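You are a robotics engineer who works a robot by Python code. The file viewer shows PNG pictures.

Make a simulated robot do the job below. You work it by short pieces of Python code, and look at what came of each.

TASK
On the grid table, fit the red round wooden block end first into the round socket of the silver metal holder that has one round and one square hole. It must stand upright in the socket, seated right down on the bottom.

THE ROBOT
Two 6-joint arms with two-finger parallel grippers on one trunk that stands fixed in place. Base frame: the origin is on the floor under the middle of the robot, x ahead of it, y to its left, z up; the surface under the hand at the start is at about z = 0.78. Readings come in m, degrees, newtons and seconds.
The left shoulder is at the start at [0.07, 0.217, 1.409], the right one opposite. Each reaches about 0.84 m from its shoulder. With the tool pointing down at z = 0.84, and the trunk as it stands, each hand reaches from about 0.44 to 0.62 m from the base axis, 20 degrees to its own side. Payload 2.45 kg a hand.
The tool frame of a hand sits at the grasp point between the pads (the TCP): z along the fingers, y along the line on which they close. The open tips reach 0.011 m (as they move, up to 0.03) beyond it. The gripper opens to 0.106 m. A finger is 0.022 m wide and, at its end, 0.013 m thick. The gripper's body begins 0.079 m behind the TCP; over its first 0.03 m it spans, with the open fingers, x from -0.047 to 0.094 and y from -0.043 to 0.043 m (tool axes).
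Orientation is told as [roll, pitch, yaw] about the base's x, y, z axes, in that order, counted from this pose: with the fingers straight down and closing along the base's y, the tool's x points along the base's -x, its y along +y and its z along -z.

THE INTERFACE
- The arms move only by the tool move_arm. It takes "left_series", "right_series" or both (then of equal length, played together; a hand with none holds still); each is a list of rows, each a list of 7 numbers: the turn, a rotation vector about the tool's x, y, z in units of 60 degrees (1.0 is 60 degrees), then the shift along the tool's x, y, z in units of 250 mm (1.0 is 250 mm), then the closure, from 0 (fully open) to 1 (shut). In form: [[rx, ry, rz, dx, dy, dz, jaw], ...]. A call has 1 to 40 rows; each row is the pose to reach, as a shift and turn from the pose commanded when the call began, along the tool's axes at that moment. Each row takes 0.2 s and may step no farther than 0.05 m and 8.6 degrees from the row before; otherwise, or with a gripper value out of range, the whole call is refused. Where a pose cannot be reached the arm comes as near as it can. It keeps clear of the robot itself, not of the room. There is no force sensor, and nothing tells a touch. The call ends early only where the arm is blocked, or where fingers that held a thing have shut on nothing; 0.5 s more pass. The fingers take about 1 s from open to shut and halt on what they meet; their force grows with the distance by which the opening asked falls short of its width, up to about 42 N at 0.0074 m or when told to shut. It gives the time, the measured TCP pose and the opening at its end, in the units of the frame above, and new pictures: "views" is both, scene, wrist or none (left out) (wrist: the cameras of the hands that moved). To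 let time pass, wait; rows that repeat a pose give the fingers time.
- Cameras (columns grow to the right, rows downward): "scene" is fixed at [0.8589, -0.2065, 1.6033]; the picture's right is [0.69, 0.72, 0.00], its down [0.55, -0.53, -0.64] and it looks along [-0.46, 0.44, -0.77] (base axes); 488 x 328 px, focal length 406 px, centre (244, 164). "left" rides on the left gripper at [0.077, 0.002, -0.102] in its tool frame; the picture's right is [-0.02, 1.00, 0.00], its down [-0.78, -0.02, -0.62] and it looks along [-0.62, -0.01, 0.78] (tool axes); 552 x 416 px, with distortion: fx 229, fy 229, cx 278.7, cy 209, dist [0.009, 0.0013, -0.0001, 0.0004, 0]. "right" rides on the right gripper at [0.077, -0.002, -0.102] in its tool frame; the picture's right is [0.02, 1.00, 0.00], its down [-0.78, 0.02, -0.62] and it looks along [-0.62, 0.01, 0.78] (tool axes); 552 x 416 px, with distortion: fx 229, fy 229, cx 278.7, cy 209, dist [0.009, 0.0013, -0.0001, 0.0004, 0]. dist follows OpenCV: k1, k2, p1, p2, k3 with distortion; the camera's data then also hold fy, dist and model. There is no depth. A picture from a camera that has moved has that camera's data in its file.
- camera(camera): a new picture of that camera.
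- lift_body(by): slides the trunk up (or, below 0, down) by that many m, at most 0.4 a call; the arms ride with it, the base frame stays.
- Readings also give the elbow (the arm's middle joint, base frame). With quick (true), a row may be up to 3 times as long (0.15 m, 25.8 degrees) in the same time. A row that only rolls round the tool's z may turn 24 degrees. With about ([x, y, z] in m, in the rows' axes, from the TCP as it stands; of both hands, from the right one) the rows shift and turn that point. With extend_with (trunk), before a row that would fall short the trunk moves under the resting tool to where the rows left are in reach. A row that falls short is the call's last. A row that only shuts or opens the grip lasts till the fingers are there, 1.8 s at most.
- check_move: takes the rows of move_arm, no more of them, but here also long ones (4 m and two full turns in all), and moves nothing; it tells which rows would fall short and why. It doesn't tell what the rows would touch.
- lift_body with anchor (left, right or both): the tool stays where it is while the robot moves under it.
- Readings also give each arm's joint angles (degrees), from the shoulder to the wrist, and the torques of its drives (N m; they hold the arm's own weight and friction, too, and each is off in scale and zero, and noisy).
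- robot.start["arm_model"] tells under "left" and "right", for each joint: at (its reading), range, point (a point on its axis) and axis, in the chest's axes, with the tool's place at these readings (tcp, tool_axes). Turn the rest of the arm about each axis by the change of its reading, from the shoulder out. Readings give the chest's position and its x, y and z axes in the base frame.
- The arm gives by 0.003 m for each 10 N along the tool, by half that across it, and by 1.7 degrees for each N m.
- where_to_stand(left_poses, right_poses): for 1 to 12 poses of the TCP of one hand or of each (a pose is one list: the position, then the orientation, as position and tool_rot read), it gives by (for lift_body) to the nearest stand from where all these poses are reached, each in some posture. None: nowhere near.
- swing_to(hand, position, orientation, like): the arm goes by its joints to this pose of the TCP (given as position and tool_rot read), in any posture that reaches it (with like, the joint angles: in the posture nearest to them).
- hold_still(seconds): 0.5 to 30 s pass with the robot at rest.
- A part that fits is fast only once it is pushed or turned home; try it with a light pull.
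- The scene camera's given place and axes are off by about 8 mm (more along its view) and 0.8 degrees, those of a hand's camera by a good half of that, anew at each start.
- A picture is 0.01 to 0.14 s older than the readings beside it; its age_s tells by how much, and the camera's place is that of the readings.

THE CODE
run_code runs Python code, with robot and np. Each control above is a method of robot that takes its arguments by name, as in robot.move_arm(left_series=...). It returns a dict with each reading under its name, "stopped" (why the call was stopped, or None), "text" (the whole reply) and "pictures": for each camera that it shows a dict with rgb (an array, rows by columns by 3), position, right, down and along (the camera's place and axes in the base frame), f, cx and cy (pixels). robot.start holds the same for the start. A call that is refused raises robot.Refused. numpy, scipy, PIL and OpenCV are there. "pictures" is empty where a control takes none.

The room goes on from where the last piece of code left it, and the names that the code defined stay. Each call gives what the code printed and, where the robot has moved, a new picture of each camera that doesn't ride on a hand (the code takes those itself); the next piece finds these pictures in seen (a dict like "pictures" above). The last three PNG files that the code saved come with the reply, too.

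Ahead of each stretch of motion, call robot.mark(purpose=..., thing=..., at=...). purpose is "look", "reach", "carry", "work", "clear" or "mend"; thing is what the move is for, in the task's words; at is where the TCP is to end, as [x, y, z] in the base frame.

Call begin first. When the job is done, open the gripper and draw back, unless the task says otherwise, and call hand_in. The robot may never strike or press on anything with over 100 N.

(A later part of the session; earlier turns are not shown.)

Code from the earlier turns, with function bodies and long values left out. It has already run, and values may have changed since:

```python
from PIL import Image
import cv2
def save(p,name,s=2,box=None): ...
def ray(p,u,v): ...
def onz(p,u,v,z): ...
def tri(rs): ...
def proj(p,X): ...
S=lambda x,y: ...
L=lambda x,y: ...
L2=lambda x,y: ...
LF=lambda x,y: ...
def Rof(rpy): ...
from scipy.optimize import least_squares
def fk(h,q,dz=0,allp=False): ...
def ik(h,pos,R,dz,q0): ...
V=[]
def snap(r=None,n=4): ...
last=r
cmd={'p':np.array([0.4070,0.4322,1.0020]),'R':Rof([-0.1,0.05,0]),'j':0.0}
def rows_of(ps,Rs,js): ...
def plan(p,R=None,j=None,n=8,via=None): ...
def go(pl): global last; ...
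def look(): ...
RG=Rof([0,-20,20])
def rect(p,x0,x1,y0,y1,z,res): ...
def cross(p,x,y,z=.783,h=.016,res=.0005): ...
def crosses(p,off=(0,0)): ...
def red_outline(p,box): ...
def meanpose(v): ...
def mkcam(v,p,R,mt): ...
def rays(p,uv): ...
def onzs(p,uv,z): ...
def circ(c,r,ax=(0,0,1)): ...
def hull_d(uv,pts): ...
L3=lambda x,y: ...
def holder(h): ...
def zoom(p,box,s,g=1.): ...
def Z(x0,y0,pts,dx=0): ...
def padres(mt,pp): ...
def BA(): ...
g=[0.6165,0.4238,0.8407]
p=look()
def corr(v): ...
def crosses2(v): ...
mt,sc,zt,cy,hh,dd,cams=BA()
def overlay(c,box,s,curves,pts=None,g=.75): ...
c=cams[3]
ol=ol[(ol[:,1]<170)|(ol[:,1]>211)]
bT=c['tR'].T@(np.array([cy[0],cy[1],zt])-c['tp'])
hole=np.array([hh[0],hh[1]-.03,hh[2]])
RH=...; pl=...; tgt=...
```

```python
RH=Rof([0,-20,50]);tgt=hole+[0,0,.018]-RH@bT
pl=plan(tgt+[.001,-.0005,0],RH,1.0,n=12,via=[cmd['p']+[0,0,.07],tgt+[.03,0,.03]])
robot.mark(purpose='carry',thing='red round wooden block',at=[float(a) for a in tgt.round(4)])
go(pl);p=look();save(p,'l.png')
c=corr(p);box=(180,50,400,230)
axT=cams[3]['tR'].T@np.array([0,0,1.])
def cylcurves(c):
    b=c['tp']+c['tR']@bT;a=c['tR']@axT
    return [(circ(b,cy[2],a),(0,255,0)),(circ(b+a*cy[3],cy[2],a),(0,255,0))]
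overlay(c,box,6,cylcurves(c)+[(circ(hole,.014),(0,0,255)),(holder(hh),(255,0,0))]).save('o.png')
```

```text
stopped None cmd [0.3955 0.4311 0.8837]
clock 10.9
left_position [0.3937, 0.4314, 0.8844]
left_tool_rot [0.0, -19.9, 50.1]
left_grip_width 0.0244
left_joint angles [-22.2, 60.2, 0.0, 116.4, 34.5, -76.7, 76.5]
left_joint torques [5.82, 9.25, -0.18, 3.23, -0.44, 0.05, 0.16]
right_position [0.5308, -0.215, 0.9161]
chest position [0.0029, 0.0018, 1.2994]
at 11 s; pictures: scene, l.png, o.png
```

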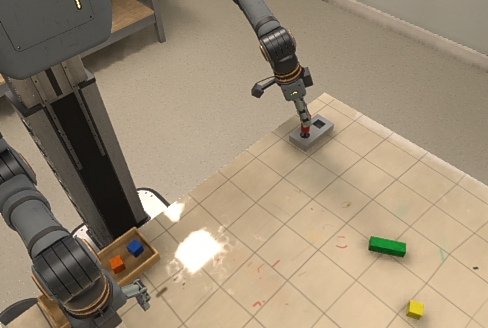

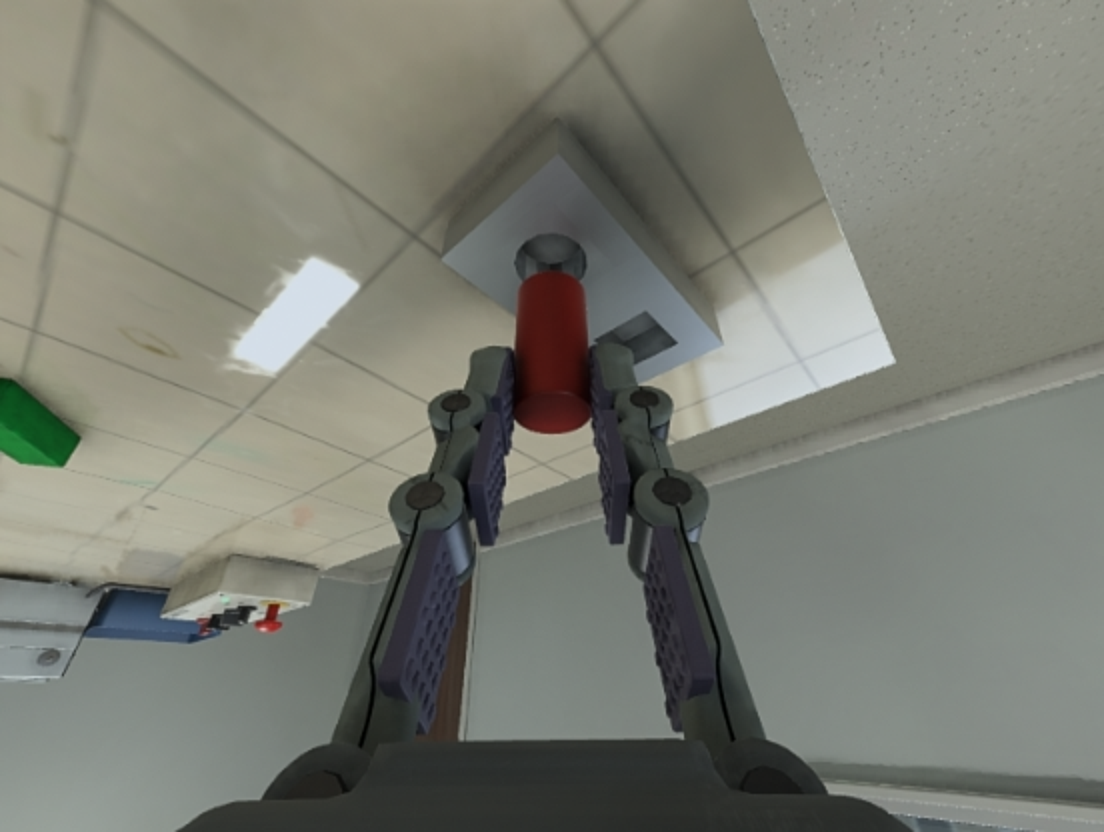

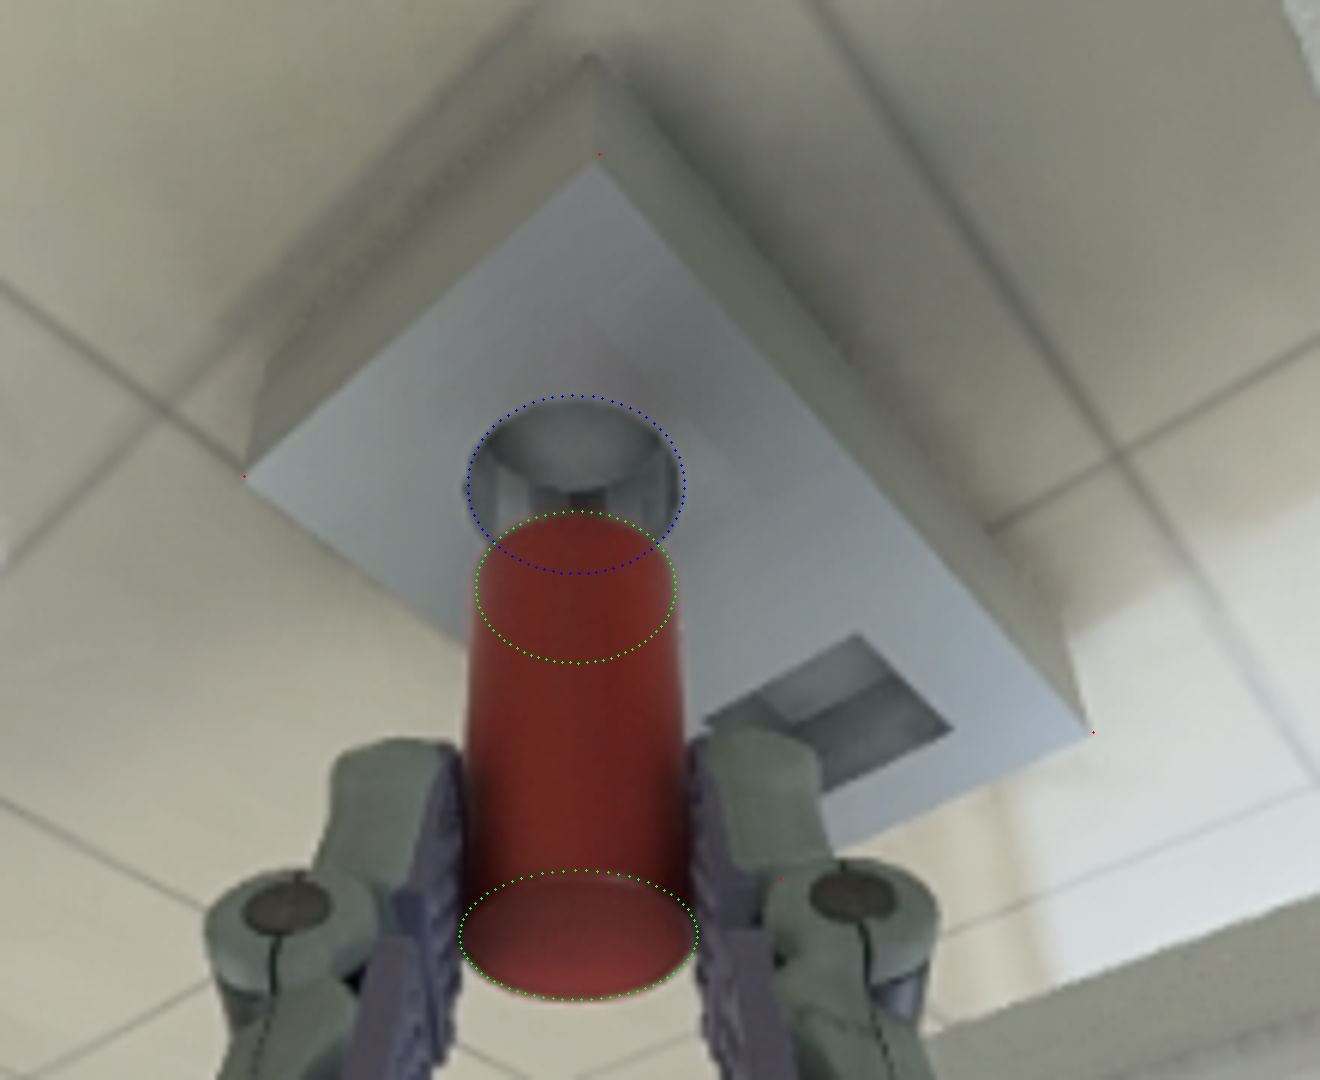

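```python
O=lambda x,y:(180+x/6-.5,50+y/6-.5)
V[4]['hc']=np.array([O(596,160),O(1092,735),(np.nan,np.nan),O(243,478)])
V[4]['cr']=crosses2(V[4]);print(V[4]['cr'].keys())
mt,sc,zt,cy,hh,dd,cams=BA()
c=cams[4]
bT=cams[3]['tR'].T@(np.array([cy[0],cy[1],zt])-cams[3]['tp']);axT=cams[3]['tR'].T@np.array([0,0,1.])
ol=red_outline(c,(245,122,310,228));ol=ol[((ol[:,1]<170)&(ol[:,1]>143))|(ol[:,1]>211)]
def fc(x):
    b=c['tp']+c['tR']@(bT+[0,x[0],0]);a=c['tR']@axT
    return hull_d(proj(c,np.r_[circ(b,cy[2],a),circ(b+a*cy[3],cy[2],a)]),ol)
s=least_squares(fc,[0.],x_scale=.001);bT[1]+=s.x[0];print(bT,s.fun.round(1))
b=c['tp']+c['tR']@bT;print('bottom',b,'axis',c['tR']@axT,'tcp',c['tp'])
im=rect(c,hh[0]-.025,hh[0]+.025,hh[1]-.055,hh[1]-.005,hh[2],.0001)
im1=rect(cams[1],hh[0]-.025,hh[0]+.025,hh[1]-.055,hh[1]-.005,hh[2],.0001)
for i_ in(im,im1):
    cv2.circle(i_,(250,250),140,(0,0,255),1)
    cv2.circle(i_,(int(round((b[1]-hh[1]+.055)*1e4)),int(round((b[0]-hh[0]+.025)*1e4))),120,(0,255,0),1)
Image.fromarray(np.hstack([im,im1])).save('o.png')
# depth of socket from far floor edge
hole=np.array([hh[0]+.03*np.sin(hh[3]),hh[1]-.03,hh[2]]);print('hole',hole,'offset',hole-b)
for z in np.arange(zt,zt+.0081,.001):print(round(hh[2]-z,4),np.linalg.norm(onzs(c,[O(577,492)],z)[0,:2]-hole[:2]).round(4))
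```

```text
dict_keys([(0, 4), (3, 2)])
rms 0.48056110503775273 padrms 1.1800972198593593
mount [ 0.0044  0.0013  0.0018 -0.0032  0.0066  0.0004] +- [0.0007 0.0003 0.0015 0.0014 0.0016 0.0019]
scene [ 0.0034  0.0011 -0.0014 -0.014   0.0235 -0.0033] +- [0.0027 0.0023 0.0025 0.002  0.002  0.0021]
zt [0.7823] +- [0.0016]
cyl [0.6217 0.4268 0.0121 0.0505] +- [0.0009 0.0005 0.0001 0.0004]
holder [0.3996 0.4675 0.8063 0.0033 0.06   0.1195] +- [0.0007 0.0005 0.0016 0.0027 0.0003 0.0004]
pad [0.0111 0.0104 0.0272 0.0011 0.0077 0.0237] +- [0.0002 0.0002 0.0004 0.0004 0.0017 0.0018]
[[ 0.  -0.3 -0.3  0.1 -0.1  0.4]
 [ 0.1  0.5  0.2 -0.5  0.   0.7]
 [-0.  -0.1 -0.1  1.3  0.7 -0.1]
 [ 0.1  0.1 -0.2  0.2  0.  -0.2]
 [-0.3 -0.1  0.5  0.4 -0.7 -0.7]]
[ 0.01320934 -0.00013259  0.059284  ] [-0.  -0.1 -0.2 -0.   0.3  0.3  0.4  0.3  0.5  0.2  0.4  0.4  0.5  0.4
  0.4  0.3  0.2  0.1  0.1  0.1 -0.1]
bottom [0.39910912 0.43693445 0.82516781] axis [-0.00374973  0.00112873  0.99999233] tcp [0.39390057 0.43110356 0.88540043]
hole [0.39971177 0.43745141 0.80631991] offset [ 0.00060265  0.00051696 -0.0188479 ]
0.024 0.0195
0.023 0.0187
0.022 0.0179
0.021 0.0171
0.02 0.0162
0.019 0.0154
0.018 0.0146
0.017 0.0138
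0.016 0.013
at 11 s; pictures: o.png
```

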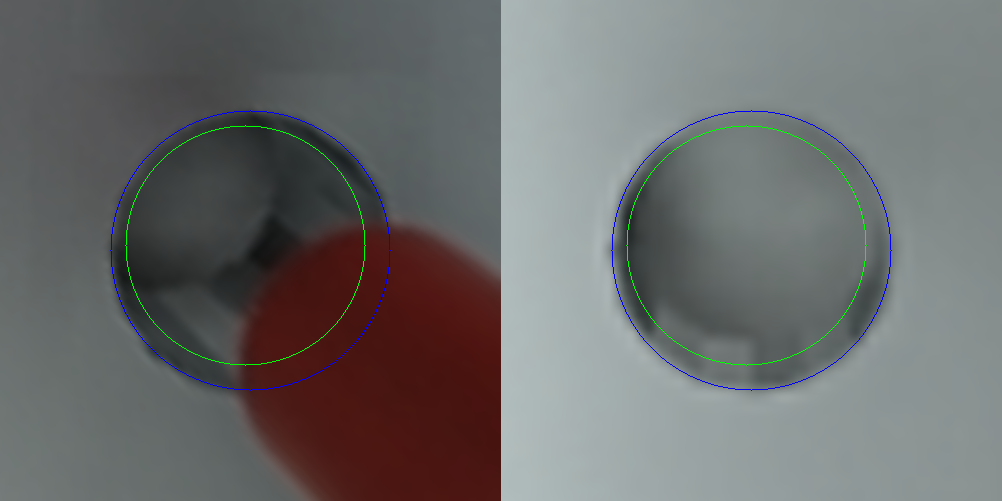

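```python
t1=cmd['p']+[.0006,.0005,-.0188-.005]
robot.mark(purpose='carry',thing='red round wooden block into the round socket',at=[float(a) for a in (t1-[0,0,.014]).round(4)])
go(plan(t1,n=6));p=look();c=corr(p)
print('bottom',c['tp']+c['tR']@bT)
overlay(c,(190,70,400,240),6,cylcurves(c)+[(circ(hole,.014),(0,0,255)),(holder(hh),(255,0,0))]).save('o.png')
```

```text
stopped None cmd [0.3961 0.4316 0.8599]
clock 12.5
left_position [0.3944, 0.4324, 0.8613]
left_tool_rot [0.1, -19.9, 50.1]
left_grip_width 0.0244
left_joint angles [-20.4, 52.2, 0.0, 113.0, 29.1, -77.2, 71.0]
left_joint torques [6.16, 8.22, -0.11, 4.19, -0.6, 0.12, 0.1]
right_position [0.5308, -0.2151, 0.916]
chest position [0.003, 0.0018, 1.2994]
bottom [0.39948261 0.43781732 0.80095256]
at 12 s; pictures: scene, o.png
```

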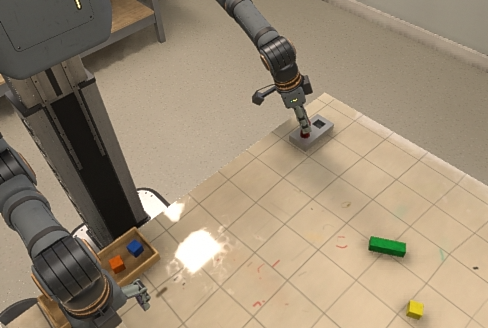

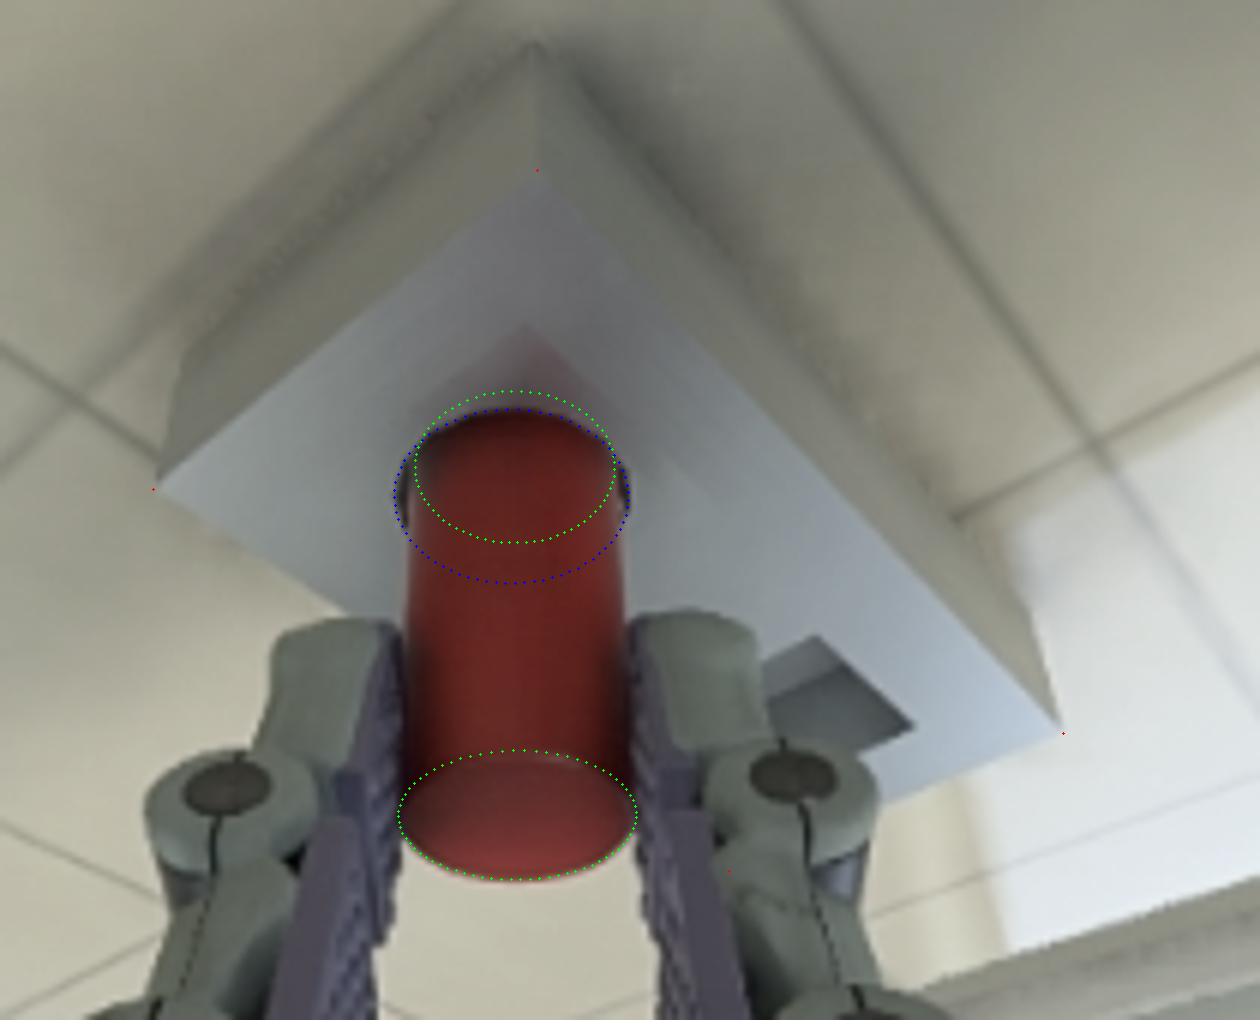

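```python
t2=cmd['p']+[.0002,-.0002,-.0145]
robot.mark(purpose='work',thing='red round wooden block, seated on the bottom of the round socket',at=[float(a) for a in t2.round(4)])
go(plan(t2,n=5));p=look();c=corr(p)
print('bottom',c['tp']+c['tR']@bT)
overlay(c,(190,70,400,240),6,cylcurves(c)+[(circ(hole,.014),(0,0,255)),(holder(hh),(255,0,0))]).save('o.png')
```

```text
stopped None cmd [0.3963 0.4314 0.8454]
clock 13.7
left_position [0.3948, 0.4326, 0.8477]
left_tool_rot [0.0, -20.1, 50.0]
left_grip_width 0.0244
left_joint angles [-19.9, 48.7, 0.0, 111.1, 26.4, -76.6, 68.8]
left_joint torques [4.85, 7.07, 0.07, 3.57, -0.13, 0.07, 0.08]
right_position [0.5306, -0.2153, 0.9162]
chest position [0.0026, 0.0014, 1.2995]
bottom [0.40024826 0.43742417 0.7877643 ]
at 14 s; pictures: scene, o.png
```

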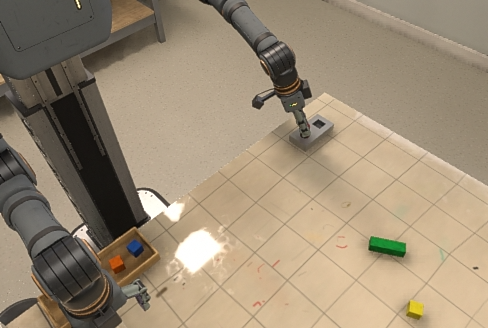

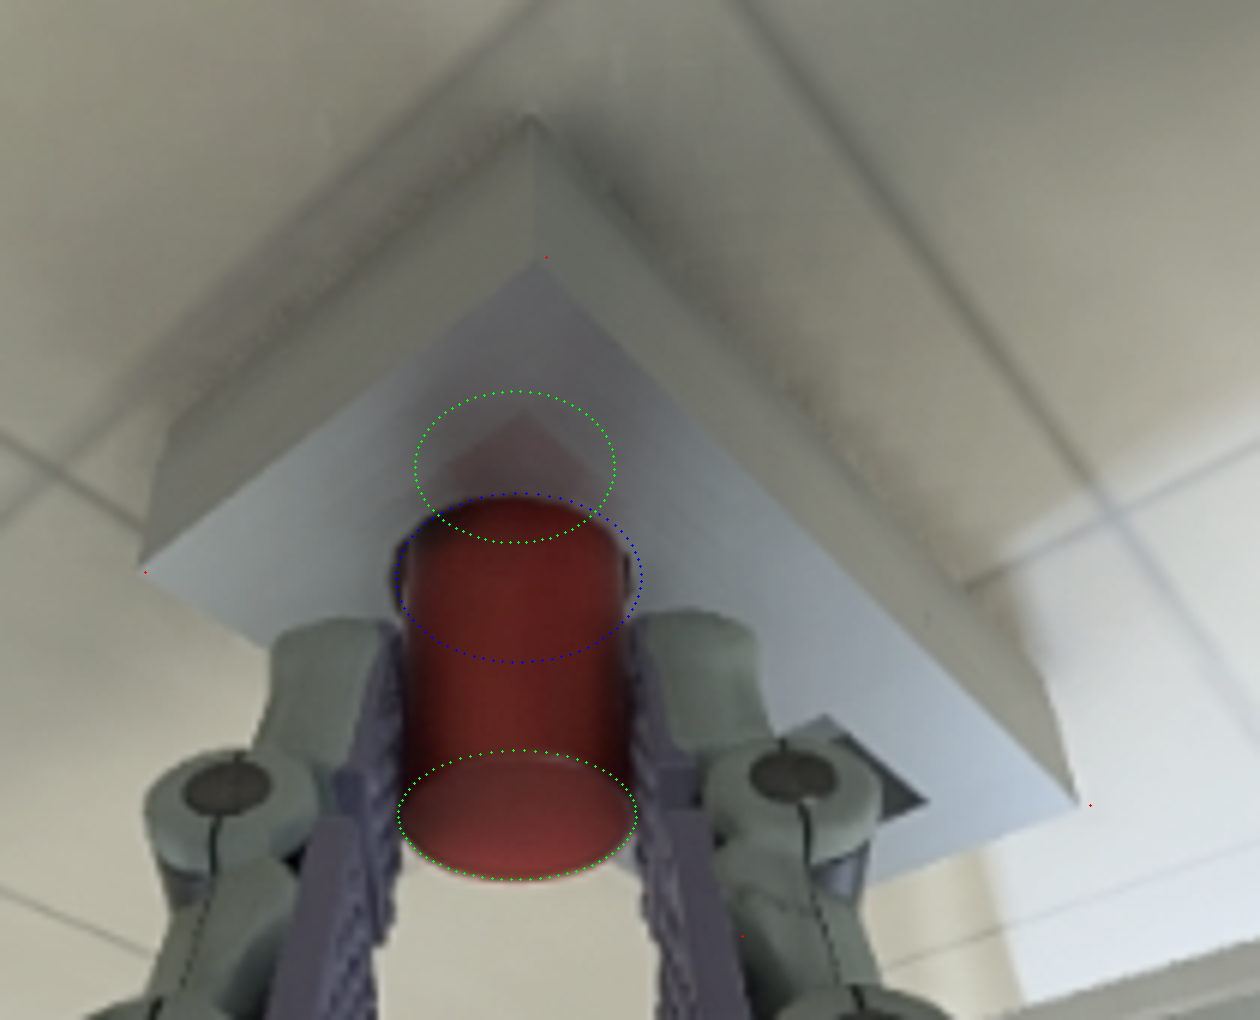

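```python
t3=cmd['p']+np.array([-.008,-.010,.075])
robot.mark(purpose='clear',thing='red round wooden block',at=[float(a) for a in t3.round(4)])
cmd['j']=0.5
pl=plan(t3,RH,0.0,n=6)
pl=([cmd['p']]+pl[0],[RH]+pl[1],[0.5]+pl[2])
ck=robot.check_move(left_series=rows_of(*pl));print(ck['text'])
if 'every row' in ck['text']:
    go(pl);p=look();c=corr(p);save(p,'l.png')
    fl=hole-[0,0,.018]
    overlay(c,(190,40,400,210),6,[(circ(fl+[0,0,cy[3]],cy[2]),(0,255,0)),(circ(hole,.014),(0,0,255)),(holder(hh),(255,0,0))]).save('o.png')
    save(robot.camera(camera='scene')['pictures']['scene'],'s.png',8,(260,70,370,170))
```

```text
every row is in reach
stopped None cmd [0.3883 0.4214 0.9204]
clock 16.5
left_position [0.3858, 0.4202, 0.9215]
left_tool_rot [0.0, -20.2, 50.0]
left_grip_width 0.1061
left_joint angles [-29.7, 82.8, 0.0, 123.0, 45.4, -68.8, 93.2]
left_joint torques [6.77, 8.41, -0.02, 1.16, -0.41, -0.12, 0.11]
right_position [0.5307, -0.215, 0.9161]
chest position [0.0029, 0.002, 1.2995]
at 16 s; pictures: scene, l.png, o.png, s.png
```

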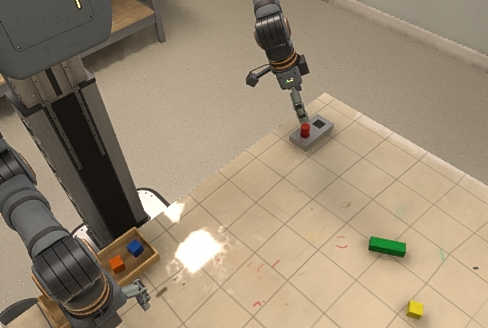

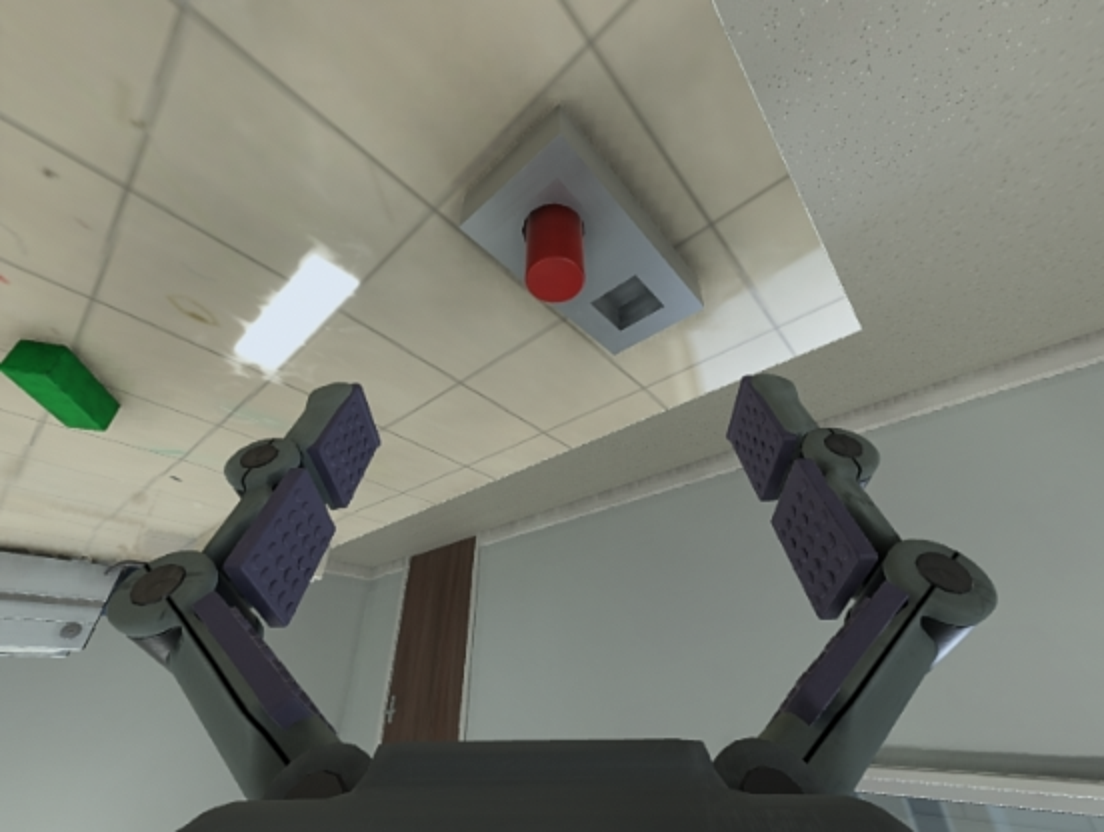

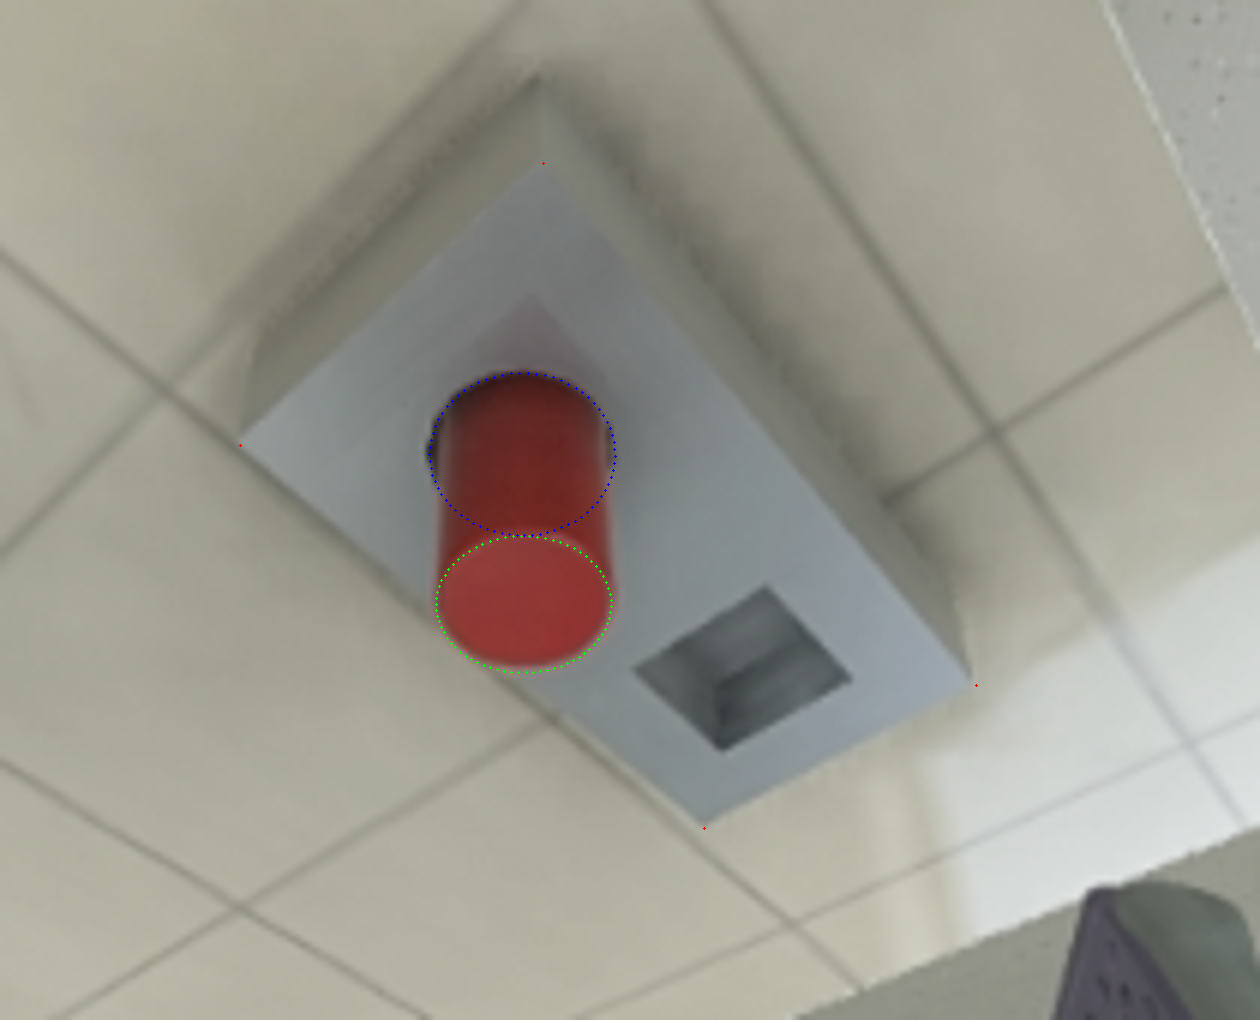

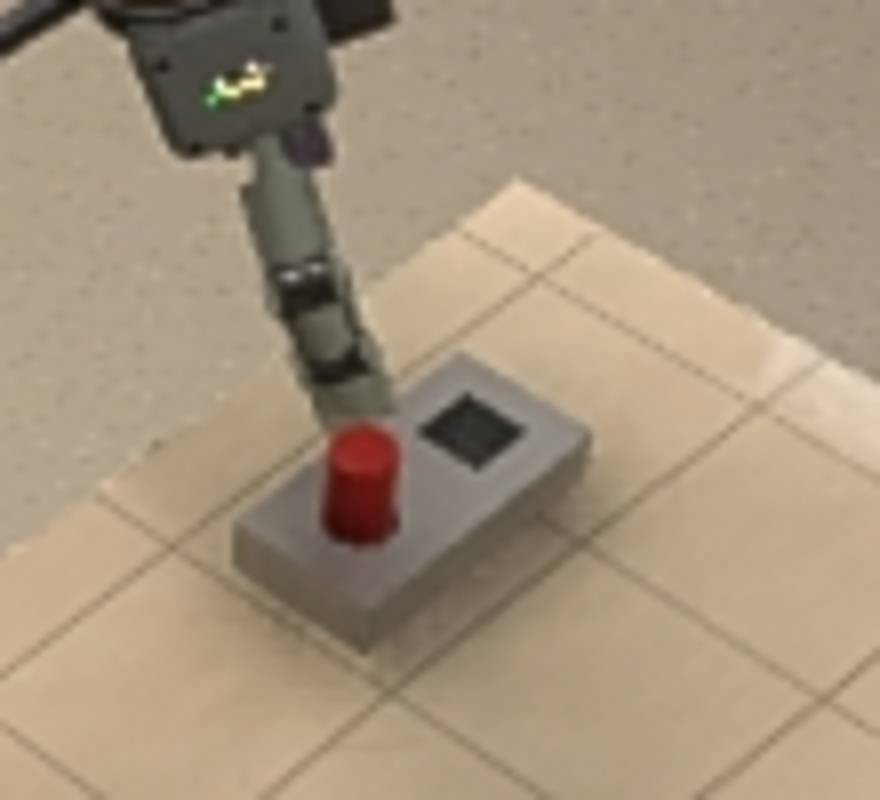

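Request:
hand_in()

```text
Handed in.
```

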